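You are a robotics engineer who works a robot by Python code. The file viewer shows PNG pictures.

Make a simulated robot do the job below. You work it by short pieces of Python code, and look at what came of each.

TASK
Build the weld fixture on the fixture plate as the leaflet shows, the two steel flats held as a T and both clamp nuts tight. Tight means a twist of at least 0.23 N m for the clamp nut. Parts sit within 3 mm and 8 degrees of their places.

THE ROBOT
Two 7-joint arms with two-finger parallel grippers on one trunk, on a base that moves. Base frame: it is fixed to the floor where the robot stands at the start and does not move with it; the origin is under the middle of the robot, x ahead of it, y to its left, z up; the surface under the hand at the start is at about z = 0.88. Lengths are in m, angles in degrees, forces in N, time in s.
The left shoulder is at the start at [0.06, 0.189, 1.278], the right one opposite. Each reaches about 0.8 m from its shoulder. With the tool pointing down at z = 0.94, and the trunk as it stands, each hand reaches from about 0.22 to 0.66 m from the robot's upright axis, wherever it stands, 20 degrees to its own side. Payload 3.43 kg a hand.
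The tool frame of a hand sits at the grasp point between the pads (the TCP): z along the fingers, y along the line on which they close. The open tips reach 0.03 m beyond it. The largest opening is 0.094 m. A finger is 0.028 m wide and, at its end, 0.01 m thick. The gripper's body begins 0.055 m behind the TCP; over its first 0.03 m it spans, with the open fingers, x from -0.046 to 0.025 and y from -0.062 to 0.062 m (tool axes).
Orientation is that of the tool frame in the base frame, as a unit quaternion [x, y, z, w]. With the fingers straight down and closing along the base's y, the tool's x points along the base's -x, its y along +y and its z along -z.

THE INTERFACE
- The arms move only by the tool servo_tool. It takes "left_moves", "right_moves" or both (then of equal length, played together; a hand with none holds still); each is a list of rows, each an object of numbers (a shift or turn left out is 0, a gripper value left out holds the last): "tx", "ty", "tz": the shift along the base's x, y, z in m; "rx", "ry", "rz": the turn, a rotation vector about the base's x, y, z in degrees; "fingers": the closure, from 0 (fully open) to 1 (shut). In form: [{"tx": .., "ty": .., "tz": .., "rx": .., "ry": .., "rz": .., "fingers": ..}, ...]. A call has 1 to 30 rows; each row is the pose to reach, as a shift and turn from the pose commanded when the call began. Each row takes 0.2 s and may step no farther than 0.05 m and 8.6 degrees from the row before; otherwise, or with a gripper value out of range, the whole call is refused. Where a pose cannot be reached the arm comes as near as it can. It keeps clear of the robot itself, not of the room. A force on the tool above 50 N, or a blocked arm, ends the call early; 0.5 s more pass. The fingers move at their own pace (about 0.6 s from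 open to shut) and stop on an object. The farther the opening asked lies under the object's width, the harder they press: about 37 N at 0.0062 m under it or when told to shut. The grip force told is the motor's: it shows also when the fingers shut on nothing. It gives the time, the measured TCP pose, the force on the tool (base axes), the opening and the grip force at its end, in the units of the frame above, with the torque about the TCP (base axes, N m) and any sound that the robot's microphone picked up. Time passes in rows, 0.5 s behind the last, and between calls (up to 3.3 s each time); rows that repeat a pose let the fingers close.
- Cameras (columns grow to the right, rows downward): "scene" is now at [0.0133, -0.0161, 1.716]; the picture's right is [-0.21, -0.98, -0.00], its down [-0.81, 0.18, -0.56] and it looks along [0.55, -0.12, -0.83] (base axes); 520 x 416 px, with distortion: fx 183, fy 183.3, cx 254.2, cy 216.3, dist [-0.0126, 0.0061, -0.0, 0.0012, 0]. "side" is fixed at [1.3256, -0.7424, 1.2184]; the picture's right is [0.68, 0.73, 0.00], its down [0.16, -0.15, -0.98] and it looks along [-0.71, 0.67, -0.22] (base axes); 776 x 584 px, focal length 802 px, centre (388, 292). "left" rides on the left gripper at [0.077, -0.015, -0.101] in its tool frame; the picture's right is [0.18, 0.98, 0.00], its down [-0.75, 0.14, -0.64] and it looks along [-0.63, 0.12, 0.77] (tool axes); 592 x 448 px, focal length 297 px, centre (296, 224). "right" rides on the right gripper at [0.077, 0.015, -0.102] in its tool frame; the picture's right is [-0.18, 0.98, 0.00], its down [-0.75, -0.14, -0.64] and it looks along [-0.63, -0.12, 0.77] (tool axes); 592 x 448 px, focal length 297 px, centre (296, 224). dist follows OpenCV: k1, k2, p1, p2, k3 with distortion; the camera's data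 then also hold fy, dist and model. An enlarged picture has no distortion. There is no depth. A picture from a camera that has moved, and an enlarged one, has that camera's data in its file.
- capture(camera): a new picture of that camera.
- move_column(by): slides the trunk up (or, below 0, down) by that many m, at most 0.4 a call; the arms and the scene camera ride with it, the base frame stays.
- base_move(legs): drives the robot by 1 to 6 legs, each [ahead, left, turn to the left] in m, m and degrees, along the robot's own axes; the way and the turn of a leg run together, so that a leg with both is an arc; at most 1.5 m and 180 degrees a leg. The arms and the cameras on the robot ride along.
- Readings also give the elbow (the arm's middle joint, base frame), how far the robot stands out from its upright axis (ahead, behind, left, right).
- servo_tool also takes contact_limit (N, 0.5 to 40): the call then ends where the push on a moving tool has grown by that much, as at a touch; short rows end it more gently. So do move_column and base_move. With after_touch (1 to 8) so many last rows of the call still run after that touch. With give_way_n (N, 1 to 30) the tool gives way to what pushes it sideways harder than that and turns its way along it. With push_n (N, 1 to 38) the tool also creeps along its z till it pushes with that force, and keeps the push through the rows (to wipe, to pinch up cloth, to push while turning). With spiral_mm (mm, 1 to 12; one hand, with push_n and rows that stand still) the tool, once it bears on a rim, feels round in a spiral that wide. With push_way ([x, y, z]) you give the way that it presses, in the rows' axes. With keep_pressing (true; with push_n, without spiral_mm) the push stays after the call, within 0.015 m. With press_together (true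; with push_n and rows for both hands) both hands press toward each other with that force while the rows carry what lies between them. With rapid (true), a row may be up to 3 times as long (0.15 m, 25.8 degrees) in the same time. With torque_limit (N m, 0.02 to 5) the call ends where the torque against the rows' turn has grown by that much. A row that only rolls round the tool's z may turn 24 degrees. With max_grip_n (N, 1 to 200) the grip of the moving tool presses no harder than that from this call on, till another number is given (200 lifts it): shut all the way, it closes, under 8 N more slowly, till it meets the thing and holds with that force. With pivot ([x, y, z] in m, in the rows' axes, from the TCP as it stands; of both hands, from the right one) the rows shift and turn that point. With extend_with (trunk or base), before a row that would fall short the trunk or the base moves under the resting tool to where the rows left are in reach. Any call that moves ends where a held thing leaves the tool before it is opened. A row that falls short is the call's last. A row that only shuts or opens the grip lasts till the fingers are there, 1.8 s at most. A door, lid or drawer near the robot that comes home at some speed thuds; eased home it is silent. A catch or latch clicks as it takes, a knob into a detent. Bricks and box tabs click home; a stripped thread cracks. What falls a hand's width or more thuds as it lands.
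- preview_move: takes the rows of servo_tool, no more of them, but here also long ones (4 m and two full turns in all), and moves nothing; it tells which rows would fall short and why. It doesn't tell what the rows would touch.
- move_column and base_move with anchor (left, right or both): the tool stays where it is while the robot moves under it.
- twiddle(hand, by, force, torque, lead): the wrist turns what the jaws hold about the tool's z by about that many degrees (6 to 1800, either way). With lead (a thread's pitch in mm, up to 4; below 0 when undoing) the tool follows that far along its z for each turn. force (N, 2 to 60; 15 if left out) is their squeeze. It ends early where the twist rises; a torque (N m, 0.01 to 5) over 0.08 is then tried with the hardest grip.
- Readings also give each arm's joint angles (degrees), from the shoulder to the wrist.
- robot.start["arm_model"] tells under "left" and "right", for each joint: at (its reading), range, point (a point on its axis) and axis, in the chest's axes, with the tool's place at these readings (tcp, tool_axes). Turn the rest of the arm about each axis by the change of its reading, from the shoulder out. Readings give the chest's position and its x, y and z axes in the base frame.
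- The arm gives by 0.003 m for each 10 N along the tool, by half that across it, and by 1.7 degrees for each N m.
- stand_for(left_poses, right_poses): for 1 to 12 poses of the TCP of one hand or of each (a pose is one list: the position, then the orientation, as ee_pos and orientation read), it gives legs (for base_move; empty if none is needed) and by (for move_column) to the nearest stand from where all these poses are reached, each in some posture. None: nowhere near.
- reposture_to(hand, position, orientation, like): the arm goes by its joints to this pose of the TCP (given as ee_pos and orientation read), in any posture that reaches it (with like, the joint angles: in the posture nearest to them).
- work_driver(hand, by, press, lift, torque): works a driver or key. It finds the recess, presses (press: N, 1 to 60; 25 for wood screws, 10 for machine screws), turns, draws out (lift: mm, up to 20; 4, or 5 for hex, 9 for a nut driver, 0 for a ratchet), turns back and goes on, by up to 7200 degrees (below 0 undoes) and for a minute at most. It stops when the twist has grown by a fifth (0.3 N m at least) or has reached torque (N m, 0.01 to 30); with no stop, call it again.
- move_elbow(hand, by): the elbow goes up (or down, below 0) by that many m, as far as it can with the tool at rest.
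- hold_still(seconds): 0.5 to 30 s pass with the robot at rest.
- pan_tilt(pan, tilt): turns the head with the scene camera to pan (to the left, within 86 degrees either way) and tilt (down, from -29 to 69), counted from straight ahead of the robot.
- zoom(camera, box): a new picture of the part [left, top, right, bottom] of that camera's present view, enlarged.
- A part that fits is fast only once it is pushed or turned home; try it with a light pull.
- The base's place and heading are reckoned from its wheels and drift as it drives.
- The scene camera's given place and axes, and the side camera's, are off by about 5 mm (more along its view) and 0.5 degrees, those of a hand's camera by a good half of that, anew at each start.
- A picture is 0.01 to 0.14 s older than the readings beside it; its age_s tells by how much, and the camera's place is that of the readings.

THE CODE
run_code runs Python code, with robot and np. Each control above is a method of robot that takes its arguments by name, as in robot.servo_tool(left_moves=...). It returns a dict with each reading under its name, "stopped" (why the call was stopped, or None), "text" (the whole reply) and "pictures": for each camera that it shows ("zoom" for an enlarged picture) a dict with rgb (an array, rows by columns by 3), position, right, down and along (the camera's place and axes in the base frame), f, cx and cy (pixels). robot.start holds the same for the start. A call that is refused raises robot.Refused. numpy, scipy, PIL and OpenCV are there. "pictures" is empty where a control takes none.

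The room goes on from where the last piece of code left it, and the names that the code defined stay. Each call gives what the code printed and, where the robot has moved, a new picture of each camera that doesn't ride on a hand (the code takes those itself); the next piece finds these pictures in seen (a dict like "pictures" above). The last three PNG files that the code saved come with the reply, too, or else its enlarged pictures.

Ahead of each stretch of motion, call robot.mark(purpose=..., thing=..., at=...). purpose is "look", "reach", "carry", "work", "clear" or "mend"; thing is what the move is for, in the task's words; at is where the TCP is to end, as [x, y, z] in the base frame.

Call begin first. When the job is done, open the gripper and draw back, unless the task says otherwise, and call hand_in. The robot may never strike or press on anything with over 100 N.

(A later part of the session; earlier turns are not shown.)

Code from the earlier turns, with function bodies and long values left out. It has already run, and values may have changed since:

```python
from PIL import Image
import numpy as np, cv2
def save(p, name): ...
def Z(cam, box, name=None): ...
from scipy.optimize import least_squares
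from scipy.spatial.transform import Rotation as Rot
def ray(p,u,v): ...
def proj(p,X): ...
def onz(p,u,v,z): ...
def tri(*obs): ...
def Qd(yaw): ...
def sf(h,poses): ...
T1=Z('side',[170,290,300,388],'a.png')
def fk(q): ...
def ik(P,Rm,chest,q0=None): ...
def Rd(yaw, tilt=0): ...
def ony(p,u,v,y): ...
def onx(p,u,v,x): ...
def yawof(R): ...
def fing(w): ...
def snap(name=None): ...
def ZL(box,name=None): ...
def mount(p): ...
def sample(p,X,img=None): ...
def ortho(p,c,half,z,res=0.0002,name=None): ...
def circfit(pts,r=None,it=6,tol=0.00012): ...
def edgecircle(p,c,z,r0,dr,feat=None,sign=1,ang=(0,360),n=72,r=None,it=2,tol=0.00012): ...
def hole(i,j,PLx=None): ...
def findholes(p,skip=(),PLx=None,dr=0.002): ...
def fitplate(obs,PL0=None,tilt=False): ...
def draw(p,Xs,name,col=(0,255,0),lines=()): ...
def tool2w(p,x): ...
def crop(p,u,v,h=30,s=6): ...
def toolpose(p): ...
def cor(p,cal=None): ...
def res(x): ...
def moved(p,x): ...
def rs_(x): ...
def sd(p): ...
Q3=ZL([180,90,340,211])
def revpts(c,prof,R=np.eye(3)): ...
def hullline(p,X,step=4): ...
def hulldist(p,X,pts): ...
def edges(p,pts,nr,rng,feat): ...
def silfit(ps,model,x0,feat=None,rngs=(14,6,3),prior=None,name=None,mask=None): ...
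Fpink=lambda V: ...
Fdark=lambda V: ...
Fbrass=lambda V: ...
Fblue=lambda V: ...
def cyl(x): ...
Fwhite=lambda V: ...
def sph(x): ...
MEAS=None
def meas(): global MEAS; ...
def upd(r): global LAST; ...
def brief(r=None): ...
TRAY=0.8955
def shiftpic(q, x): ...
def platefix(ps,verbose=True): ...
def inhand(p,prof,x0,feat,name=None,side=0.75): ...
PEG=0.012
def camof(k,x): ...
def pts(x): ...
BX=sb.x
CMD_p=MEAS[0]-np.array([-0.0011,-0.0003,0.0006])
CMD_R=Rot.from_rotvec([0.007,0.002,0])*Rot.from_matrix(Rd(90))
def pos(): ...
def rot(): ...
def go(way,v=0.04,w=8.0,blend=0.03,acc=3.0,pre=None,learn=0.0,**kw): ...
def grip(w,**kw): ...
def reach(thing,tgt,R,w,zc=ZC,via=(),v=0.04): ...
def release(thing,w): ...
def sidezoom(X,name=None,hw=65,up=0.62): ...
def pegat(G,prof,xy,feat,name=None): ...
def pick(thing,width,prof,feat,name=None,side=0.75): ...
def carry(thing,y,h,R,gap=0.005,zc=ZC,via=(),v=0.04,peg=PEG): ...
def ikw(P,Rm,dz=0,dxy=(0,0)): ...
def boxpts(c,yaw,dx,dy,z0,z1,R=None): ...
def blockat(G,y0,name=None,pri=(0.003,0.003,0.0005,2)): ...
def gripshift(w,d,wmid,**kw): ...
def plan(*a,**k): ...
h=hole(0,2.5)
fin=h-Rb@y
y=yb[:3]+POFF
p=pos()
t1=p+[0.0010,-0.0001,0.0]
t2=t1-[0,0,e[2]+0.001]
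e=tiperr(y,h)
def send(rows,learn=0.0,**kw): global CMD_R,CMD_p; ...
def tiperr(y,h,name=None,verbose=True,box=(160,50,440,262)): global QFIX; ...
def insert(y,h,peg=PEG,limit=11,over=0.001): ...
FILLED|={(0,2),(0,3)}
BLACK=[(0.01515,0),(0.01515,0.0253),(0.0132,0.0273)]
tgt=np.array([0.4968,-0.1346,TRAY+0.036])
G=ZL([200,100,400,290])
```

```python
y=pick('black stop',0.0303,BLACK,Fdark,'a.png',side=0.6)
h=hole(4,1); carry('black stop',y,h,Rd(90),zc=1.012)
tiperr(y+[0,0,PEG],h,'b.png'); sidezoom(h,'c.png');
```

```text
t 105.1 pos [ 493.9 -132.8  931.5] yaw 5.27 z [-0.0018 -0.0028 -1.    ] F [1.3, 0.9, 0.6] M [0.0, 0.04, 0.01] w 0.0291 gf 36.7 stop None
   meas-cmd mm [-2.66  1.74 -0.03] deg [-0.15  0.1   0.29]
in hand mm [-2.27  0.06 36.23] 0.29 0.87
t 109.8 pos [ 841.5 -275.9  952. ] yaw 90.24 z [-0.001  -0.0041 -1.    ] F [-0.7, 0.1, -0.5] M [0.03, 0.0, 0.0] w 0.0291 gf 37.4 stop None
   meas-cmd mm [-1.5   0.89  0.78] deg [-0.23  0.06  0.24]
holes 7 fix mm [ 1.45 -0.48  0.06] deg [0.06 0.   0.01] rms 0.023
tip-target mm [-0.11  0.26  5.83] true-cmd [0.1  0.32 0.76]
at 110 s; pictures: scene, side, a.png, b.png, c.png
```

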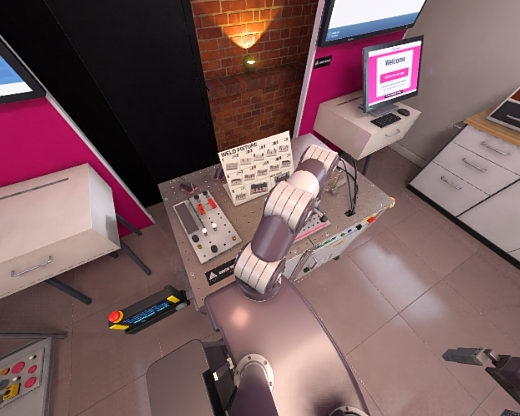

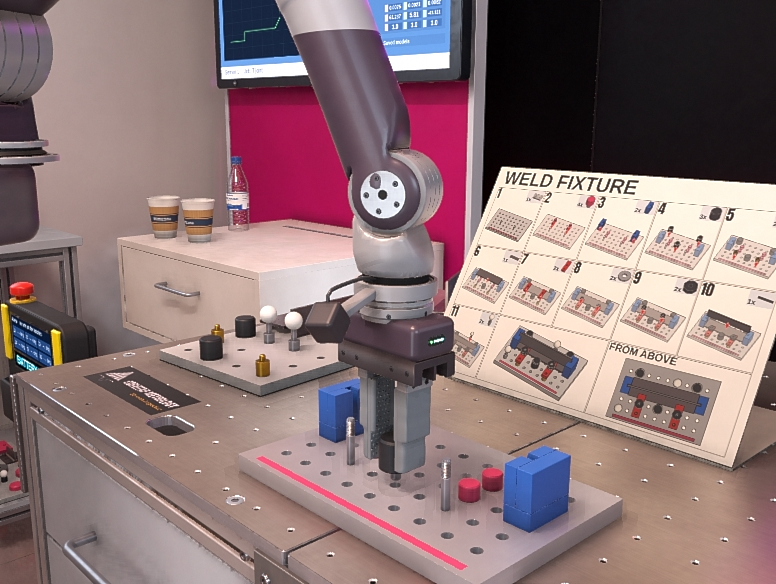

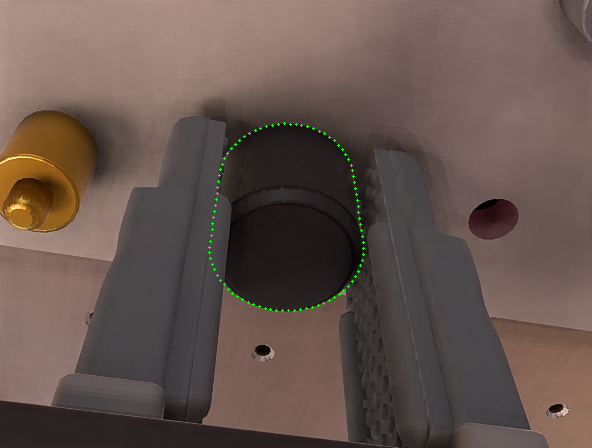

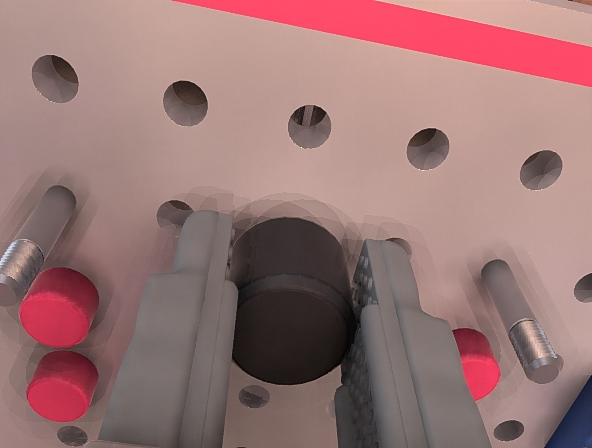

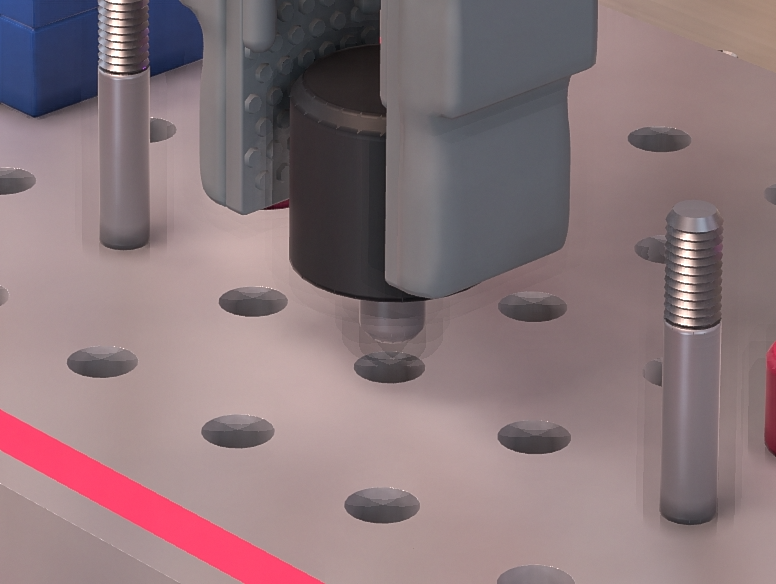

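```python
def centre_pick(thing,width,prof,feat,xy,name=None,side=0.6,wmid=None):
    G=ZL([200,100,400,290]); d=pegat(G,prof,xy,feat,name)
    dt=MEAS[1].T@np.r_[d,0]
    assert abs(dt[1])<0.004 and abs(dt[0])<0.006
    robot.mark(purpose='reach',thing=thing,at=pos().tolist())
    z0=MEAS[0][2]-TRAY
    if abs(dt[1])>0.0009: gripshift(max(0.0,width-0.012),MEAS[1]@np.array([0,0.8*dt[1],0]),width+0.006)
    else: grip(max(0.0,width-0.012))
    G=ZL([200,100,400,290]); y,a,b=inhand(G,prof,[dt[0],0,(z0+CMD_p[2]-TRAY)/2],feat,name=name,side=side); print('in hand mm',np.round(y*1000,2),round(a,2),round(b,2))
    return y
e=insert(y,h)
assert abs(e[2])<0.0012
FILLED.add((4,1))
release('black stop',0.043)
xy=np.array([0.3956,-0.1953]); tgt=np.r_[xy+[0,0.002],TRAY+0.036]
reach('black stop',tgt,Rd(90),0.043,zc=1.0)
y=centre_pick('black stop',0.0303,BLACK,Fdark,xy,'a.png')
h=hole(1,4); carry('black stop',y,h,Rd(90.6),zc=1.015)
tiperr(y+[0,0,PEG],h,'b.png',box=(130,30,470,287)); sidezoom(h,'c.png');
```

```text
holes 7 fix mm [ 1.46 -0.48  0.05] deg [0.06 0.01 0.01] rms 0.023
tip-target mm [-0.11  0.26  5.82] true-cmd [0.1  0.32 0.75]
t 111.3 pos [ 842.4 -277.7  935.7] yaw 90.33 z [-0.0006 -0.0005 -1.    ] F [-0.4, 1.0, 5.7] M [0.03, 0.05, 0.01] w 0.0291 gf 36.7 stop None
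   meas-cmd mm [-0.58 -0.91  3.19] deg [-0.    0.03  0.3 ]
holes 5 fix mm [ 0.39  0.3  -0.91] deg [ 0.01 -0.06 -0.02] rms 0.059
tip-target mm [-0.19 -0.68  0.53] true-cmd [-0.18 -0.61  2.28]
t 112.7 pos [ 844.3 -276.7  934.5] yaw 90.14 z [-0.0009 -0.0033 -1.    ] F [-0.4, -0.3, 0.6] M [0.01, -0.02, 0.02] w 0.0431 gf 0.0 stop None
   meas-cmd mm [1.34 0.15 1.98] deg [-0.17  0.04  0.12]
t 116.7 pos [ 395.3 -193.7  932.9] yaw 90.26 z [-0.0007  0.0008 -1.    ] F [0.4, 0.0, 0.5] M [0.01, 0.02, -0.01] w 0.0431 gf 0.1 stop None
   meas-cmd mm [-0.31 -0.39  1.37] deg [0.04 0.04 0.26]
part-tcp mm [ 0.41 -1.03] 0.23 0.87
t 117.8 pos [ 396.4 -193.8  931.8] yaw 90.23 z [ 0.0007 -0.0026 -1.    ] F [-0.9, -0.3, 0.4] M [0.03, 0.02, 0.03] w 0.0288 gf 36.8 stop None
   meas-cmd mm [ 0.8  -0.48  0.16] deg [-0.15 -0.04  0.2 ]
in hand mm [ 1.26  0.09 36.51] 0.23 0.91
t 121.4 pos [ 753.7 -184.8  951.1] yaw 90.80 z [ 0.0009  0.0033 -1.    ] F [0.6, 0.2, -1.5] M [0.02, 0.02, -0.01] w 0.0288 gf 37.4 stop None
   meas-cmd mm [ 1.63 -0.63 -0.37] deg [ 0.19 -0.05  0.2 ]
holes 3 fix mm [-0.83  0.6   0.71] deg [ 0.05 -0.06 -0.04] rms 0.012
tip-target mm [0.9  0.17 5.34] true-cmd [0.64 0.03 0.38]
at 121 s; pictures: scene, side, a.png, b.png, c.png
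```

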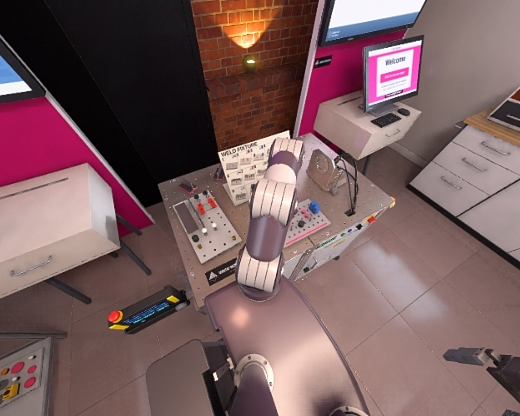

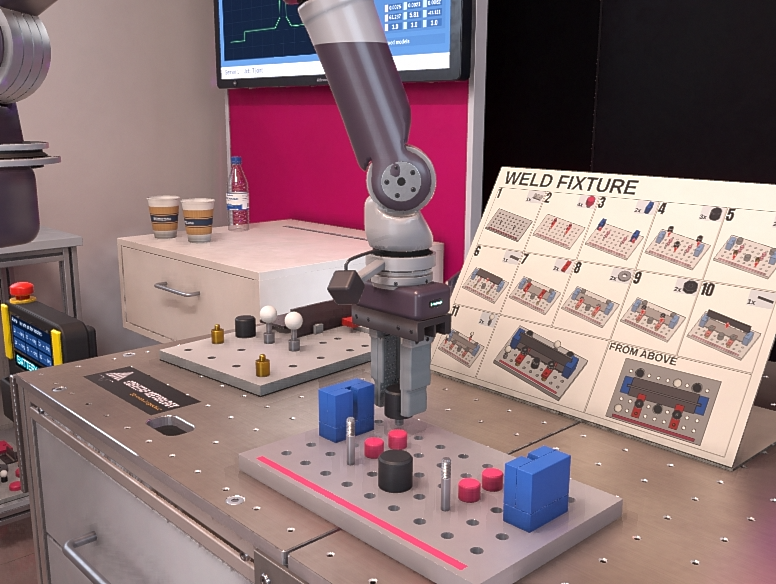

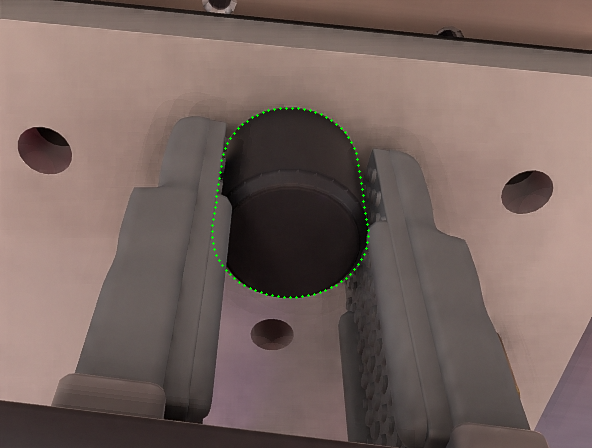

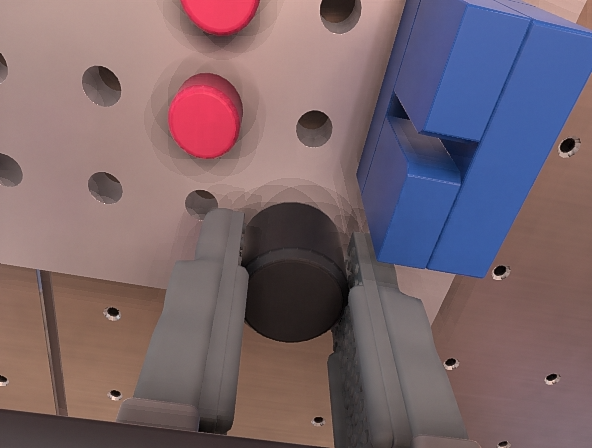

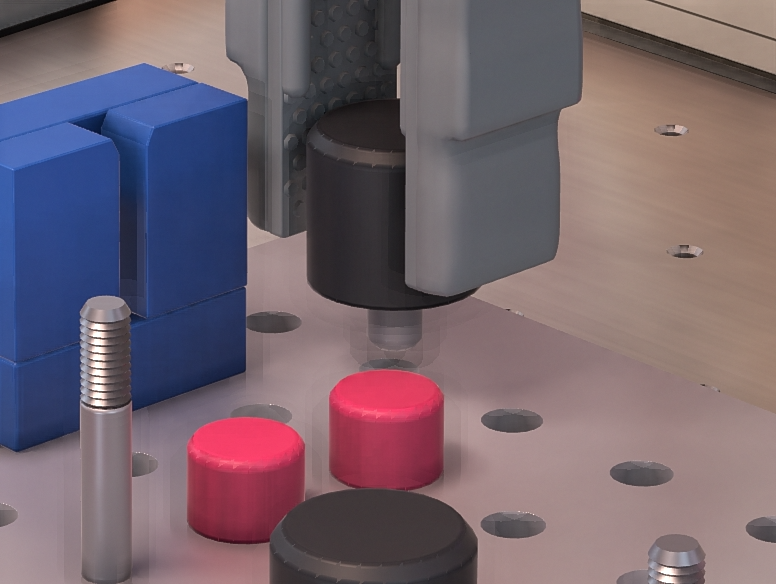

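```python
def tiperr(y,h,name=None,verbose=True,box=(160,50,440,262)):
    global QFIX
    Hs=[ZL([60,0,300,230]),ZL([290,0,530,230])]; H=ZL(list(box),name); fx=platefix([H]+Hs,verbose); QFIX=q=shiftpic(cor(H),fx)
    e=tool2w(q,y)-h
    if verbose: print('tip-target mm',np.round(e*1000,2),'true-cmd',np.round((q['tcp']-CMD_p)*1000,2))
    return e
e=insert(y,h)
assert abs(e[2])<0.0012
FILLED.add((1,4))
release('black stop',0.043)
xy=np.array([0.3323,-0.1011]); tgt=np.r_[xy+[0,0.002],TRAY+0.036]
reach('black stop',tgt,Rd(90),0.042,zc=1.003)
y=centre_pick('black stop',0.0303,BLACK,Fdark,xy,'a.png')
GF=snap()
h=hole(7,4); carry('black stop',y,h,Rd(90.6),zc=1.015)
tiperr(y+[0,0,PEG],h,'b.png',box=(130,30,470,287)); sidezoom(h,'c.png');
```

```text
holes 12 fix mm [-0.78  0.65  0.77] deg [-0.02  0.   -0.01] rms 0.065
tip-target mm [0.9  0.16 5.4 ] true-cmd [0.69 0.08 0.44]
t 122.8 pos [ 752.  -185.7  933.9] yaw 90.67 z [ 0.0005  0.0018 -1.    ] F [-0.6, 0.3, 0.8] M [0.02, 0.03, -0.04] w 0.0288 gf 36.9 stop None
   meas-cmd mm [ 0.36 -1.36  0.86] deg [ 0.08 -0.02  0.05]
holes 11 fix mm [-0.08  0.9   0.86] deg [0.02 0.03 0.11] rms 0.074
tip-target mm [-0.21 -0.58  0.28] true-cmd [ 0.28 -0.46  1.72]
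t 123.9 pos [ 750.1 -185.1  934.9] yaw 90.76 z [-0.0002  0.0022 -1.    ] F [-0.7, -0.8, 0.3] M [-0.05, -0.01, 0.01] w 0.0431 gf 0.1 stop None
   meas-cmd mm [-1.53 -0.74  1.8 ] deg [0.11 0.02 0.14]
t 128.6 pos [ 331.1 -100.2  932.6] yaw 90.18 z [-0.0003  0.003  -1.    ] F [0.4, -0.3, -0.2] M [0.01, -0.02, 0.0] w 0.042 gf 0.1 stop None
   meas-cmd mm [-1.16 -1.15  1.13] deg [0.17 0.02 0.18]
part-tcp mm [ 0.41 -0.44] 0.25 0.85
t 129.2 pos [ 331.8 -100.2  931.4] yaw 90.24 z [ 0.0007  0.0006 -1.    ] F [0.0, -0.2, -0.8] M [-0.04, 0.0, -0.02] w 0.0289 gf 37.1 stop None
   meas-cmd mm [-0.43 -0.98 -0.18] deg [ 0.02 -0.04  0.22]
in hand mm [ 0.95 -0.01 36.65] 0.25 0.94
t 134.7 pos [ 930.6 -181.5  952.8] yaw 90.77 z [-0.0019 -0.0003 -1.    ] F [-0.2, 0.2, 0.3] M [-0.02, -0.02, -0.03] w 0.0289 gf 37.0 stop None
   meas-cmd mm [-1.41  1.1   1.16] deg [-0.02  0.11  0.17]
holes 17 fix mm [ 0.29 -0.4  -0.3 ] deg [-0.04 -0.04 -0.05] rms 0.047
tip-target mm [-1.19  0.65  5.87] true-cmd [-0.98  0.59  0.75]
at 135 s; pictures: scene, side, a.png, b.png, c.png
```

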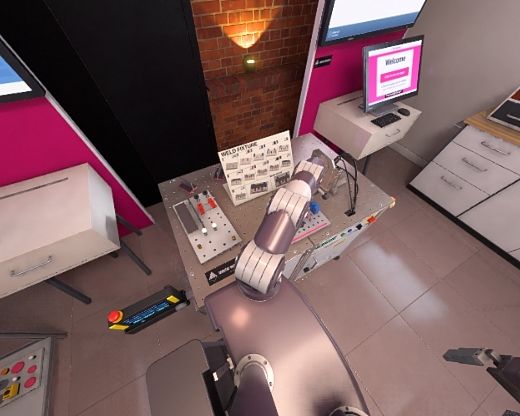

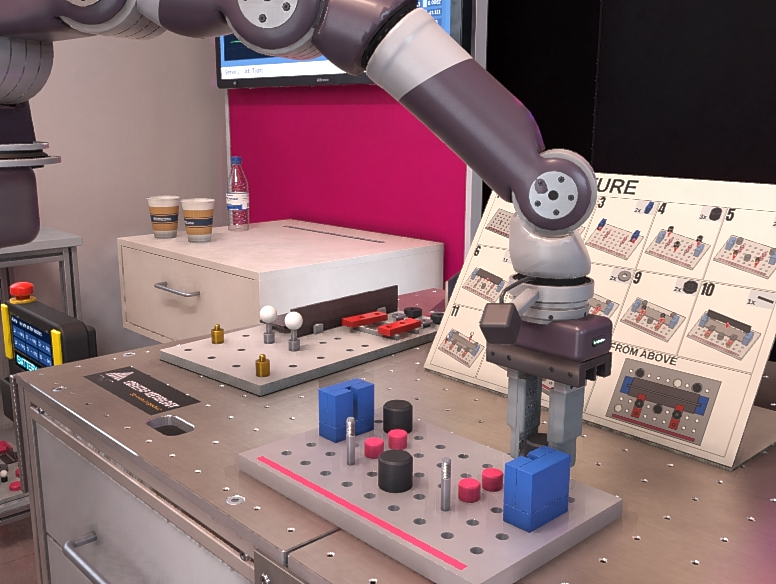

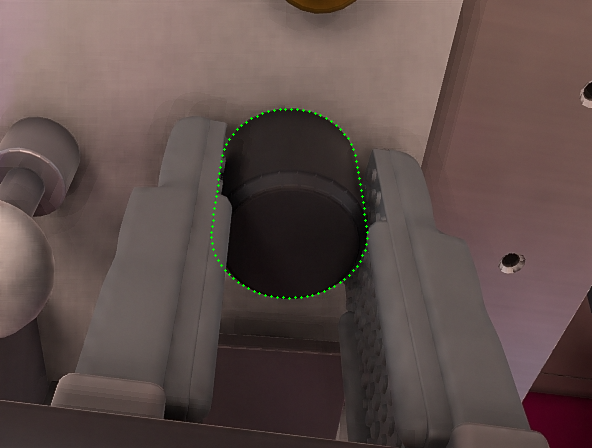

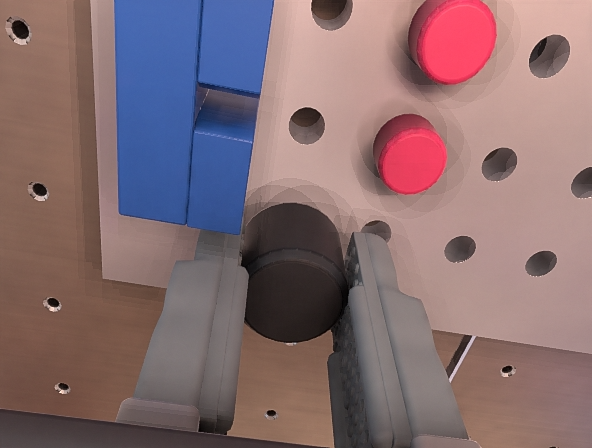

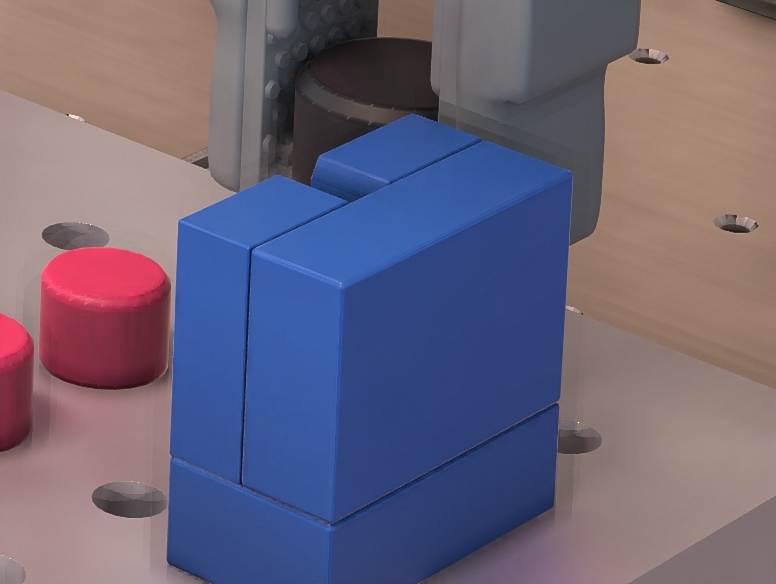

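```python
e=insert(y,h)
assert abs(e[2])<0.0012
FILLED.add((7,4))
def brassm(x): return revpts([x[0],x[1],TRAY],[(x[2],0),(x[2],x[3])])
xb,a,b=silfit([sd(T1),cor(Q3)],brassm,[0.5025,-0.185,0.0088,0.019],Fbrass,rngs=(8,4,3),name='a.png'); print(xb*1000,a,b)
def nub(x): return revpts([xb[0],xb[1],TRAY],[(x[0],xb[3]-0.003),(x[0],x[1]-0.0013),(x[0]-0.0013,x[1])])
xn,a,b=silfit([sd(T1)],nub,[0.0038,0.0265],Fbrass,rngs=(6,3),mask=lambda p,pts,nr:pts[:,1]<408); print(xn*1000,a,b)
BRASS=[(xb[2],0),(xb[2],xb[3]),(xn[0],xn[1]-0.0013),(xn[0]-0.0013,xn[1])]
release('black stop',0.043)
xy=xb[:2].copy(); tgt=np.r_[xy,TRAY+0.034]
reach('brass heel pin',tgt,Rd(90),0.031,zc=1.003)
G=ZL([200,100,400,290]); d=pegat(G,BRASS,xy,Fbrass,'b.png')
```

```text
holes 15 fix mm [ 0.28 -0.4  -0.29] deg [-0.04 -0.04 -0.05] rms 0.049
tip-target mm [-1.19  0.65  5.87] true-cmd [-0.99  0.59  0.75]
t 136.1 pos [ 932.6 -184.8  934.4] yaw 90.69 z [-0.0027 -0.0003 -1.    ] F [-0.7, 0.3, 2.4] M [0.03, 0.11, 0.01] w 0.0289 gf 36.6 stop None
   meas-cmd mm [-0.08 -1.84  1.53] deg [-0.01  0.14  0.07]
holes 14 fix mm [-0.18  1.58  0.75] deg [-0.01  0.08  0.08] rms 0.062
tip-target mm [ 0.3  -0.61  0.53] true-cmd [-0.25 -0.26  2.28]
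[ 502.727  -184.9177    8.9456   18.0945] 0.38480242646901 0.7012195121951219
[ 3.9891 26.3503] 0.3733551443459646 0.7368421052631579
t 137.6 pos [ 933.  -184.3  934.7] yaw 90.78 z [-0.0051 -0.0007 -1.    ] F [0.1, -0.1, 0.3] M [-0.04, 0.03, 0.01] w 0.0428 gf 0.1 stop None
   meas-cmd mm [ 0.25 -1.31  1.84] deg [-0.04  0.28  0.17]
t 142.1 pos [ 503.2 -186.6  929.2] yaw 90.10 z [ 0.0029 -0.0009 -1.    ] F [0.7, -0.2, -0.5] M [0.0, -0.03, 0.02] w 0.0311 gf 0.2 stop None
   meas-cmd mm [ 0.43 -1.69 -0.31] deg [-0.05 -0.16  0.1 ]
part-tcp mm [0.5  0.69] 0.26 0.69
at 142 s; pictures: scene, side, a.png, b.png
```

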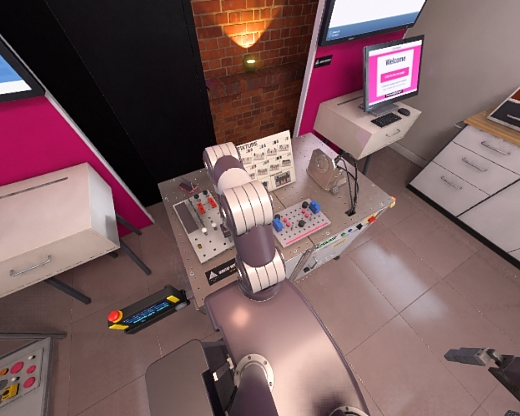

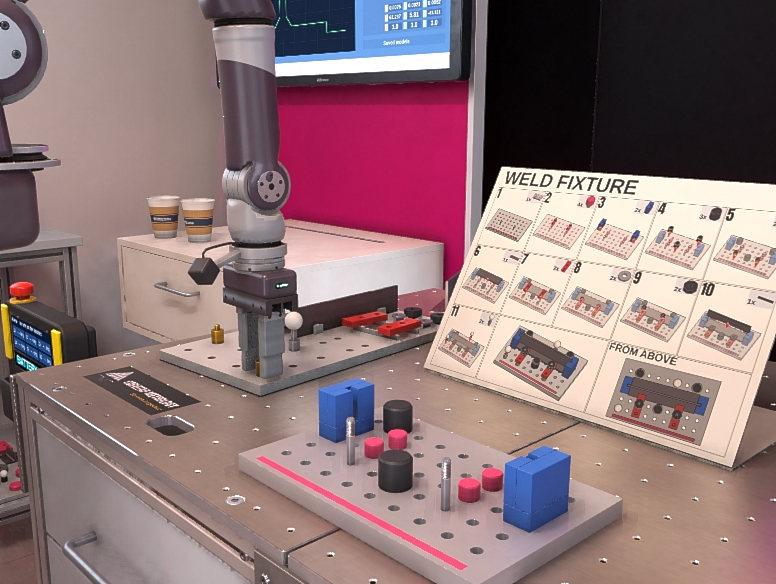

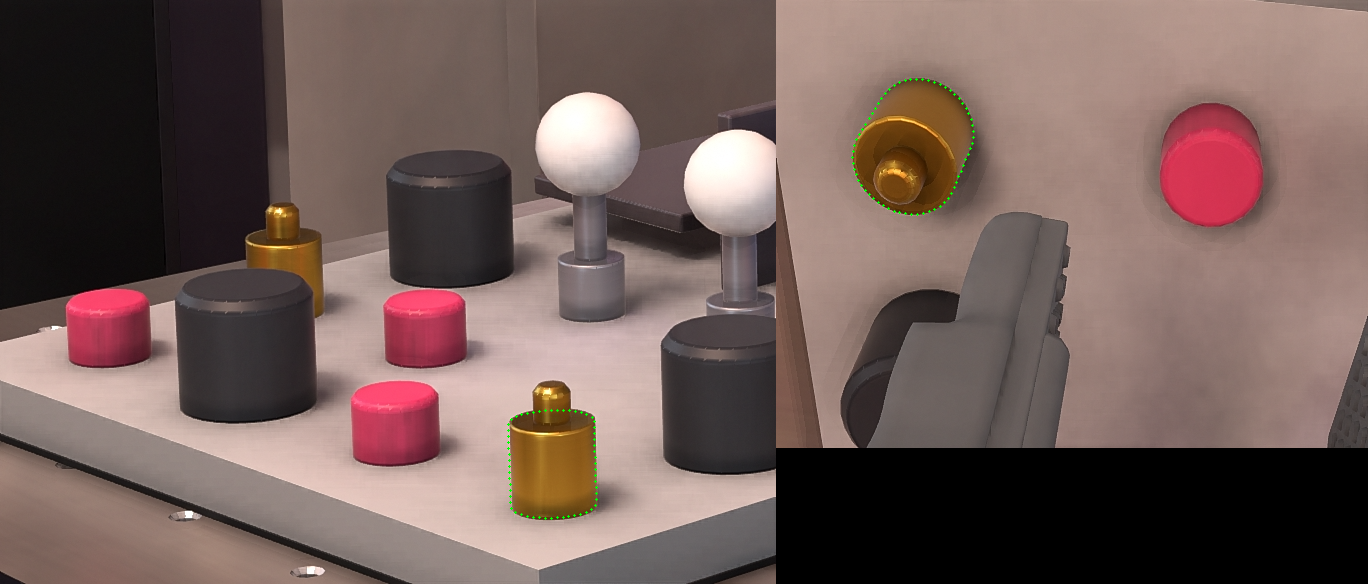

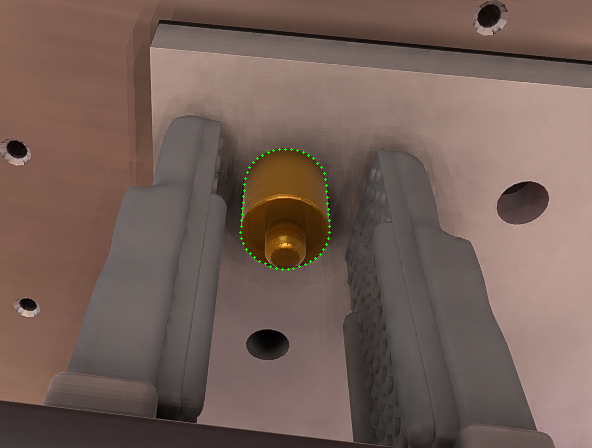

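```python
y=centre_pick('brass heel pin',0.0179,BRASS,Fbrass,xy,side=0.7)
h=hole(6,0); carry('brass heel pin',y,h,Rd(90.6),zc=1.012)
sidezoom(h,'a.png')
e=insert(y,h)
assert abs(e[2])<0.0012
FILLED.add((6,0))
release('brass heel pin',0.031)
xy=np.array([0.3384,-0.1512]); tgt=np.r_[xy,TRAY+0.034]
reach('brass heel pin',tgt,Rd(90),0.031,zc=1.003)
y=centre_pick('brass heel pin',0.0179,BRASS,Fbrass,xy,'b.png',side=0.7)
GF2=[snap(),ZL([200,180,400,330])]
h=hole(2,0); carry('brass heel pin',y,h,Rd(90.6),zc=1.012)
tiperr(y+[0,0,PEG],h); sidezoom(h,'c.png');
```

```text
part-tcp mm [0.5  0.69] 0.27 0.7
t 142.7 pos [ 503.  -186.6  929.1] yaw 90.08 z [ 0.0028 -0.0021 -1.    ] F [-0.8, -0.1, -0.2] M [-0.01, 0.04, 0.01] w 0.0162 gf 36.2 stop None
   meas-cmd mm [ 0.2  -1.55 -0.37] deg [-0.12 -0.14  0.07]
in hand mm [-0.75  0.01 33.88] 0.17 0.78
t 147.4 pos [ 903.1 -304.6  948.5] yaw 90.53 z [-0.0019 -0.0005 -1.    ] F [-0.7, -0.3, -0.7] M [-0.02, 0.03, 0.0] w 0.0162 gf 37.3 stop None
   meas-cmd mm [-0.15  0.04 -0.38] deg [-0.03  0.11 -0.07]
holes 12 fix mm [-0.12  0.82  0.23] deg [-0.02  0.06 -0.02] rms 0.061
tip-target mm [-0.4   0.83  4.85] true-cmd [-0.25  0.86 -0.11]
t 149.0 pos [ 903.1 -305.2  932.8] yaw 90.52 z [-0.0002 -0.0017 -1.    ] F [0.5, 0.4, 2.6] M [-0.04, -0.03, -0.02] w 0.0162 gf 37.2 stop None
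   meas-cmd mm [-0.46 -0.05  1.79] deg [-0.1  -0.   -0.07]
holes 11 fix mm [ 0.54  0.77 -0.31] deg [ 0.05  0.05 -0.01] rms 0.041
tip-target mm [0.35 0.16 0.59] true-cmd [0.08 0.71 1.48]
t 149.6 pos [ 903.3 -304.1  931.3] yaw 90.47 z [-0.0021 -0.001  -1.    ] F [-0.1, -0.5, 0.6] M [0.03, 0.02, -0.02] w 0.0314 gf 0.0 stop None
   meas-cmd mm [-0.29  1.03  0.27] deg [-0.06  0.11 -0.12]
t 154.5 pos [ 338.2 -150.5  929.2] yaw 89.90 z [ 0.0023 -0.0027 -1.    ] F [0.8, -0.2, 0.5] M [0.02, 0.0, 0.02] w 0.0314 gf 0.0 stop None
   meas-cmd mm [-0.23  0.65 -0.34] deg [-0.16 -0.13 -0.1 ]
part-tcp mm [-0.72  0.43] 0.45 0.76
t 155.7 pos [ 338.  -150.7  929.9] yaw 90.00 z [ 0.0006  0.0012 -1.    ] F [-2.0, 1.1, 0.8] M [0.04, 0.1, -0.02] w 0.0164 gf 35.2 stop None
   meas-cmd mm [-0.42  0.45  0.41] deg [ 0.08 -0.02  0.01]
in hand mm [-0.19  0.04 34.57] 0.18 0.84
t 160.5 pos [ 783.2 -305.4  949.4] yaw 90.62 z [-0.0014  0.0009 -1.    ] F [-0.2, -0.5, 0.3] M [-0.02, -0.02, -0.04] w 0.0164 gf 35.1 stop None
   meas-cmd mm [-0.04 -0.09 -0.17] deg [0.05 0.08 0.02]
holes 11 fix mm [ 0.84  0.05 -0.32] deg [ 0.01  0.02 -0.06] rms 0.059
tip-target mm [0.72 0.02 4.5 ] true-cmd [ 0.8  -0.03 -0.48]
at 161 s; pictures: scene, side, a.png, b.png, c.png
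```

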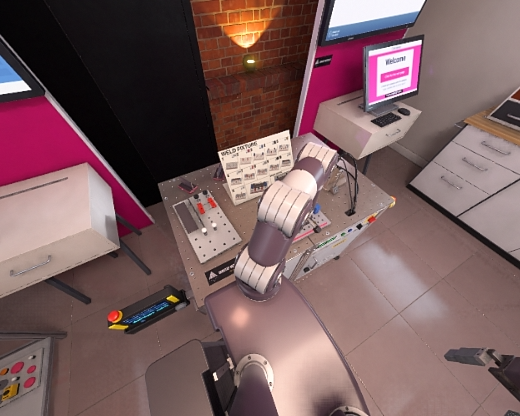

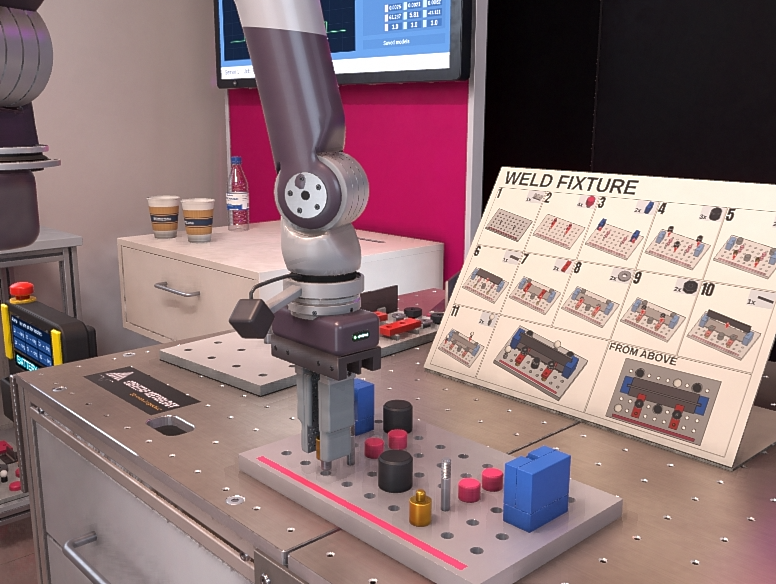

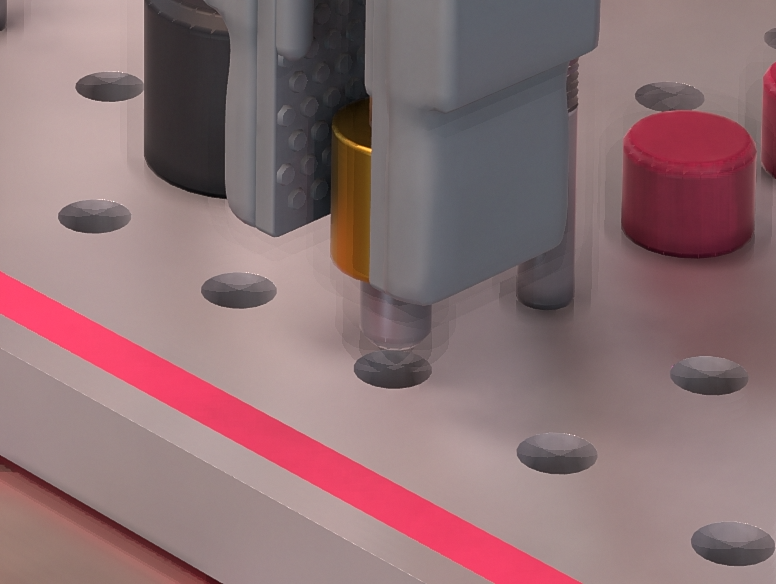

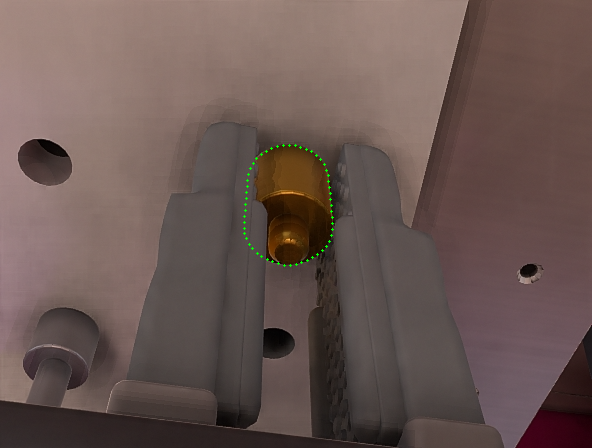

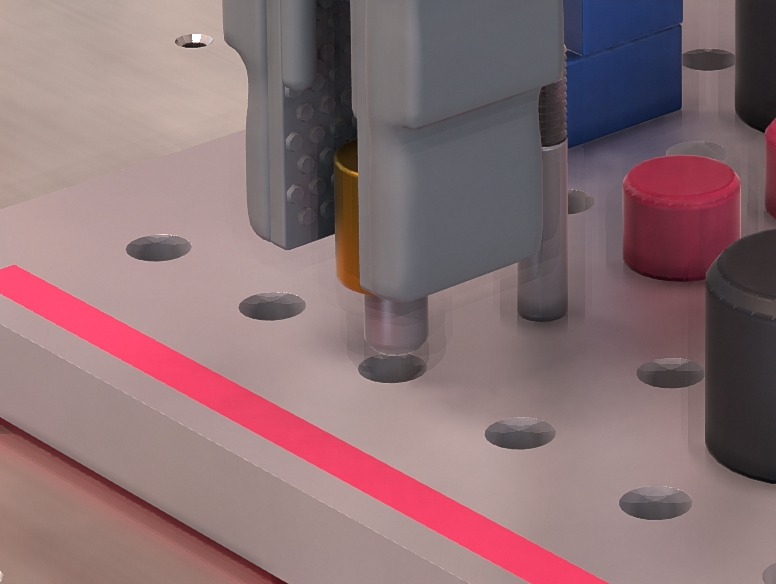

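```python
e=insert(y,h)
assert abs(e[2])<0.0012
FILLED.add((2,0))
def segfit(ps,segs,x0,rngs=(8,4,2.5),prior=None,name=None,feat=None,minlen=6):
    """fit 3D segments: segs(x)-> list (per picture) of lists of (A,B)"""
    x=np.array(x0,float)
    for rng in rngs:
        E=[]
        for ip,(p,S) in enumerate(zip(ps,segs(x))):
            for k,(A,B) in enumerate(S):
                a,b=proj(p,A),proj(p,B); L=np.linalg.norm(b-a)
                if L<minlen: continue
                t=np.linspace(0.04,0.96,int(min(80,max(4,L/4)))); pts=a+np.outer(t,b-a); n=np.array([(b-a)[1],-(b-a)[0]])/L
                try: e,g=edges(p,pts,np.tile(n,(len(t),1)),rng,feat)
                except Exception: continue
                if len(e)>2: E.append((ip,k,e[g>0.3*np.percentile(g,75)]))
        def f(y):
            S=segs(y); o=[]
            for ip,k,e in E:
                a,b=proj(ps[ip],S[ip][k][0]),proj(ps[ip],S[ip][k][1]); n=np.array([(b-a)[1],-(b-a)[0]])/np.linalg.norm(b-a); o.append((e-a)@n)
            if prior is not None: o.append(prior(y))
            return np.concatenate(o)
        s=least_squares(f,x,loss='cauchy',f_scale=max(0.5,rng/5),x_scale='jac'); x=s.x
    if name:
        ims=[]
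        for p,S in zip(ps,segs(x)):
            im=p['rgb'].copy()
            for A,B in S:
                a,b=proj(p,A),proj(p,B); n=int(max(2,np.linalg.norm(b-a)/8))
                for u,v in a+np.outer(np.linspace(0,1,n),b-a): 
                    if abs(u)<5000 and abs(v)<5000: cv2.circle(im,(int(u),int(v)),1,(0,255,0),-1)
            ims.append(im)
        H=max(i.shape[0] for i in ims); Image.fromarray(np.hstack([np.pad(i,((0,H-i.shape[0]),(0,0),(0,0))) for i in ims])).save(name)
    return x,np.median(np.abs(s.fun)),np.mean(np.abs(s.fun)<1)
FS=sidezoom([0.33,-0.05,0.905],'a.png',hw=45,up=0.5)
FC=Z('scene',[180,185,240,255],'b.png')
U3c=camof('U3',BX);V2c=camof('V2',BX);CTc=camof('CT',BX)
for nm,p_,uv in [('fpm U3',U3c,(55,33)),('fpp U3',U3c,(521,88)),('fpm V2',V2c,(79,187)),('fmm V2',V2c,(79,24))]: print(nm,onz(p_,*uv,0.9078))
save(GF2[1],'c.png')
```

```text
holes 10 fix mm [ 0.85  0.08 -0.32] deg [-0.03  0.03 -0.05] rms 0.058
tip-target mm [0.72 0.02 4.51] true-cmd [ 0.81  0.01 -0.48]
t 162.0 pos [ 782.9 -305.   932.2] yaw 90.58 z [-0.0007  0.0005 -1.    ] F [2.1, 2.0, -0.2] M [0.08, -0.12, 0.06] w 0.0164 gf 35.6 stop None
   meas-cmd mm [0.02 0.31 0.21] deg [ 0.02  0.03 -0.02]
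holes 9 fix mm [-0.07 -0.36  0.98] deg [ 0.03 -0.07 -0.01] rms 0.064
tip-target mm [-0.48 -0.04  0.66] true-cmd [-0.05 -0.05  1.18]
fpm U3 [ 0.3657 -0.055   0.9078]
fpp U3 [0.3452 0.1519 0.9078]
fpm V2 [ 0.3653 -0.0543  0.9078]
fmm V2 [ 0.3088 -0.0601  0.9078]
at 162 s; pictures: scene, side, a.png, b.png, c.png
```

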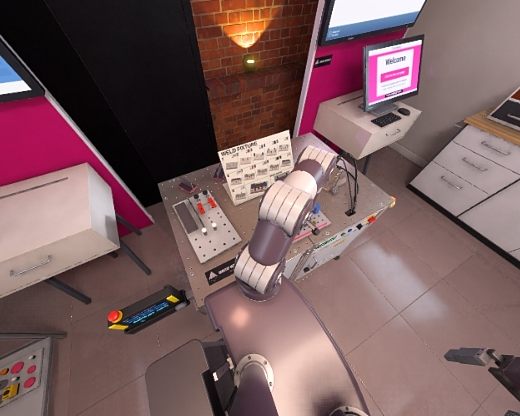

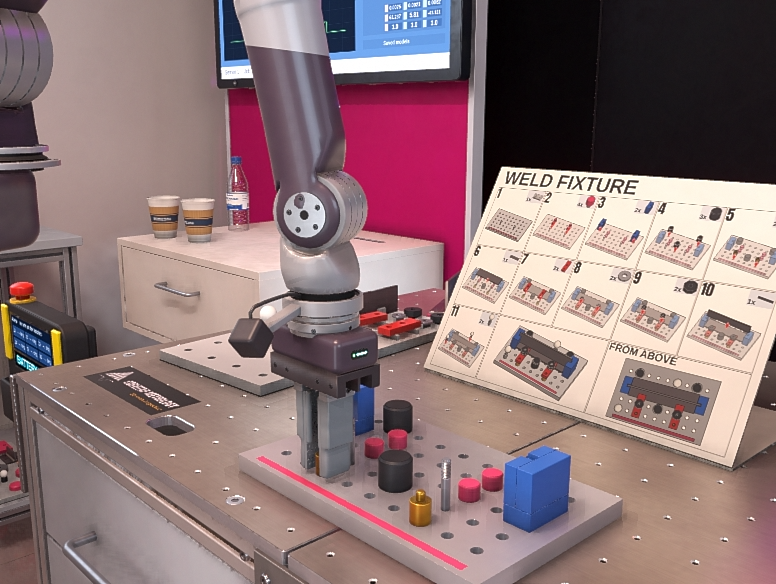

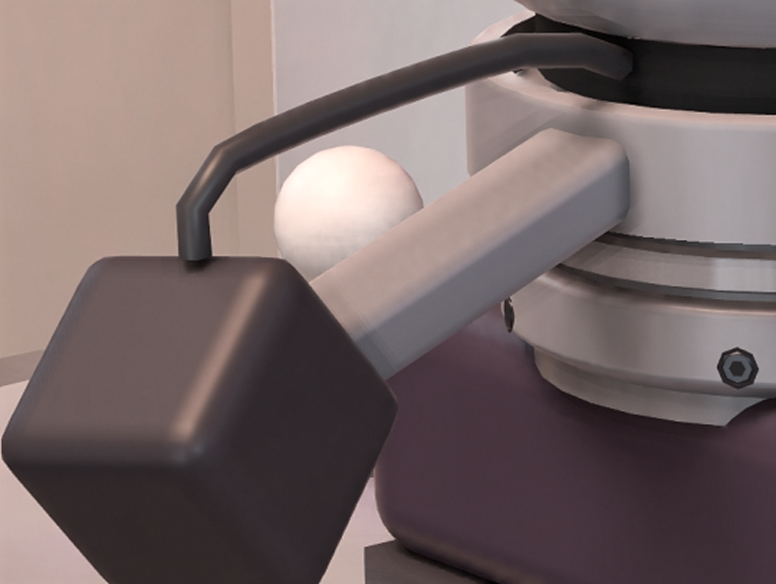

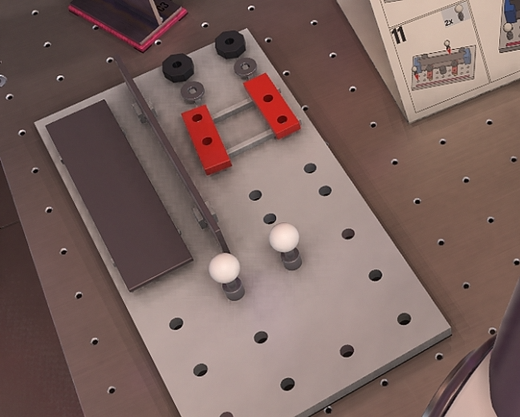

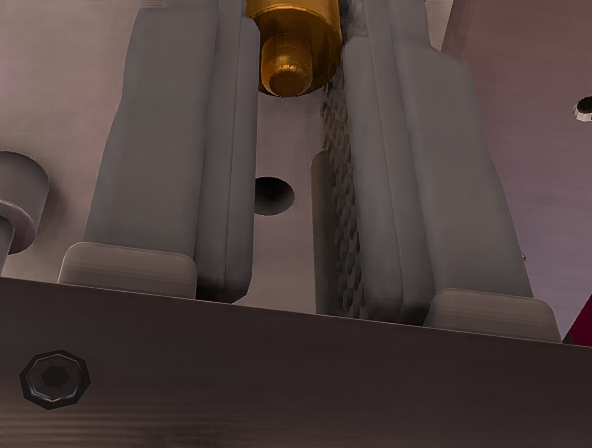

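```python
release('brass heel pin',0.031)
gp=np.array([0.3306,0.0108,0.929]); p=pos()
robot.mark(purpose='reach',thing='steel base flat',at=gp.tolist())
go([([p[0],p[1],1.005],None,None),([0.342,-0.012,1.025],Rd(95.6),0.075)],blend=0.025,learn=0.25)
K0=snap('a.png'); K1=ZL([190,10,420,184],'b.png'); K2=ZL([190,140,400,299],'c.png'); K3=ZL([20,20,250,200]); K4=ZL([0,120,200,280])
```

```text
t 162.5 pos [ 782.3 -306.9  932.4] yaw 90.62 z [ 0.002   0.0022 -1.    ] F [0.6, -0.3, 0.0] M [0.02, -0.01, -0.01] w 0.0315 gf 0.0 stop None
   meas-cmd mm [-0.56 -1.64  0.4 ] deg [ 0.12 -0.12  0.02]
t 167.4 pos [ 342.1  -12.1 1025.5] yaw 95.72 z [ 0.0032  0.0006 -1.    ] F [0.0, 1.1, 0.1] M [-0.01, 0.02, 0.0] w 0.0744 gf 0.2 stop None
   meas-cmd mm [ 0.11 -0.15  0.47] deg [ 0.03 -0.18  0.12]
at 167 s; pictures: scene, side, a.png, b.png, c.png
```

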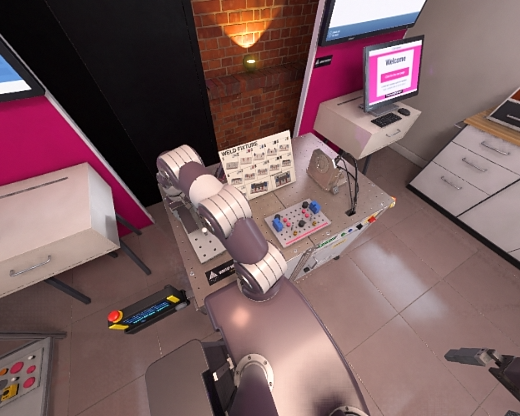

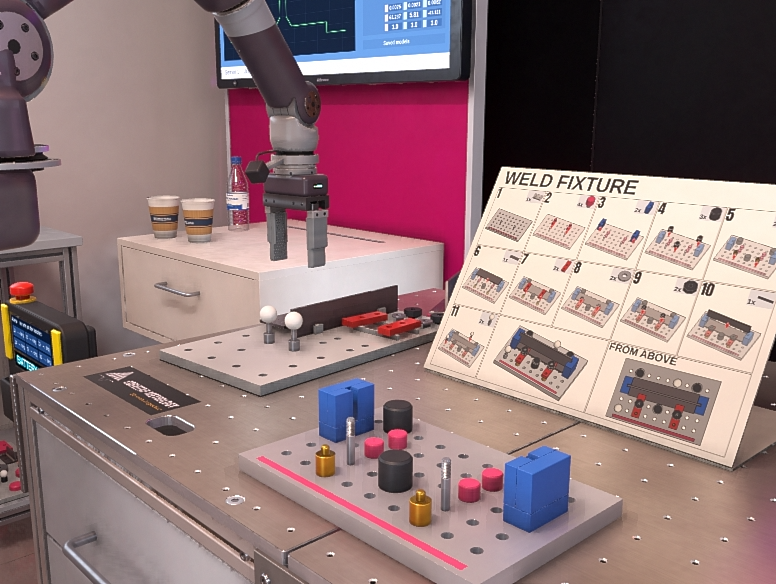

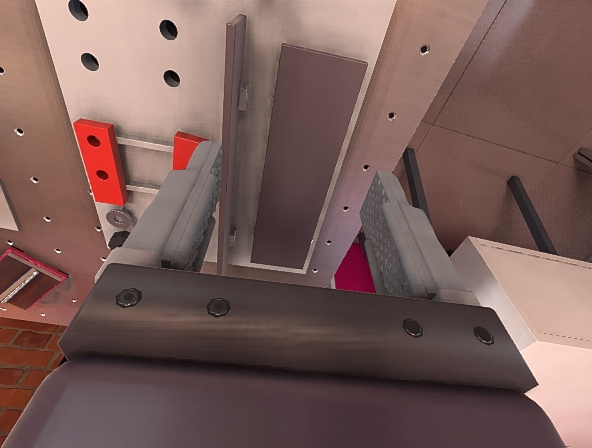

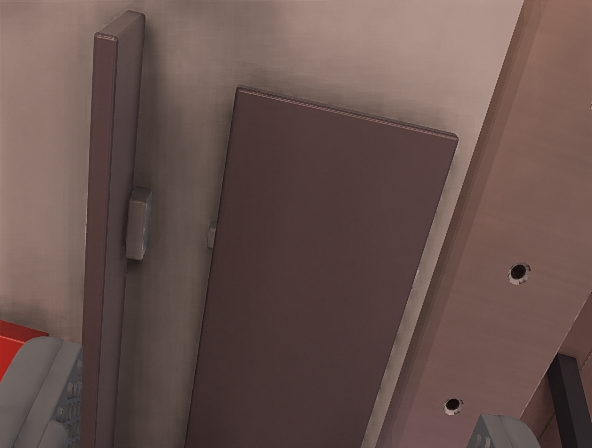

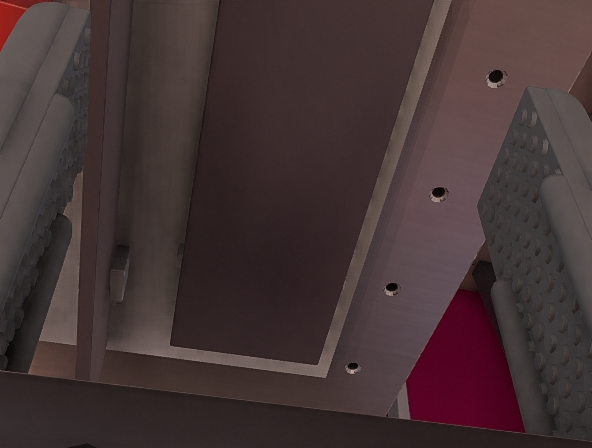

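```python
FS=sidezoom([0.33,-0.05,0.905],hw=45,up=0.5)
FT=0.0045
def flatm(x): return boxpts([x[0],x[1],x[5]],x[2],x[3],x[4],-FT,0)
xf,a,b=silfit([cor(K1),cor(K2)],lambda x:flatm([*x,0.9078]),[0.3271,0.0461,5.6,0.0568,0.208],Fdark,rngs=(8,4,2.5),name='a.png'); print(xf*1000,a,b)
xf2,a,b=silfit([cor(K1),cor(K2)],lambda x:flatm([*x,0.9070]),xf,Fdark,rngs=(4,2.5)); print(xf2*1000,a,b)
def boxedges(P):
    return [(P[i],P[j]) for i in range(8) for j in range(i) if bin(i^j).count('1')==1]
draw(FS,[],'b.png',lines=boxedges(flatm([*xf,0.9078])))
WEBH=0.0445
xw,a,b=silfit([cor(K1),cor(K2)],lambda x:boxpts([x[0],x[1],TRAY],x[2],x[3],x[4],0,WEBH),[0.3822,0.0548,5.5,0.0045,0.2314],Fdark,rngs=(8,4,2.5),name='c.png'); print(xw*1000,a,b)
```

```text
[ 326.2571   46.5193 5347.3413   57.7646  205.7077] 0.23626322293421254 0.9977528089887641
[ 326.1117   47.0176 5347.565    57.9736  206.4642] 0.2222989055984499 1.0
[ 381.6024   53.5468 5383.9972    4.7194  229.5996] 0.19187690678531766 0.8277777777777777
at 167 s; pictures: a.png, b.png, c.png
```

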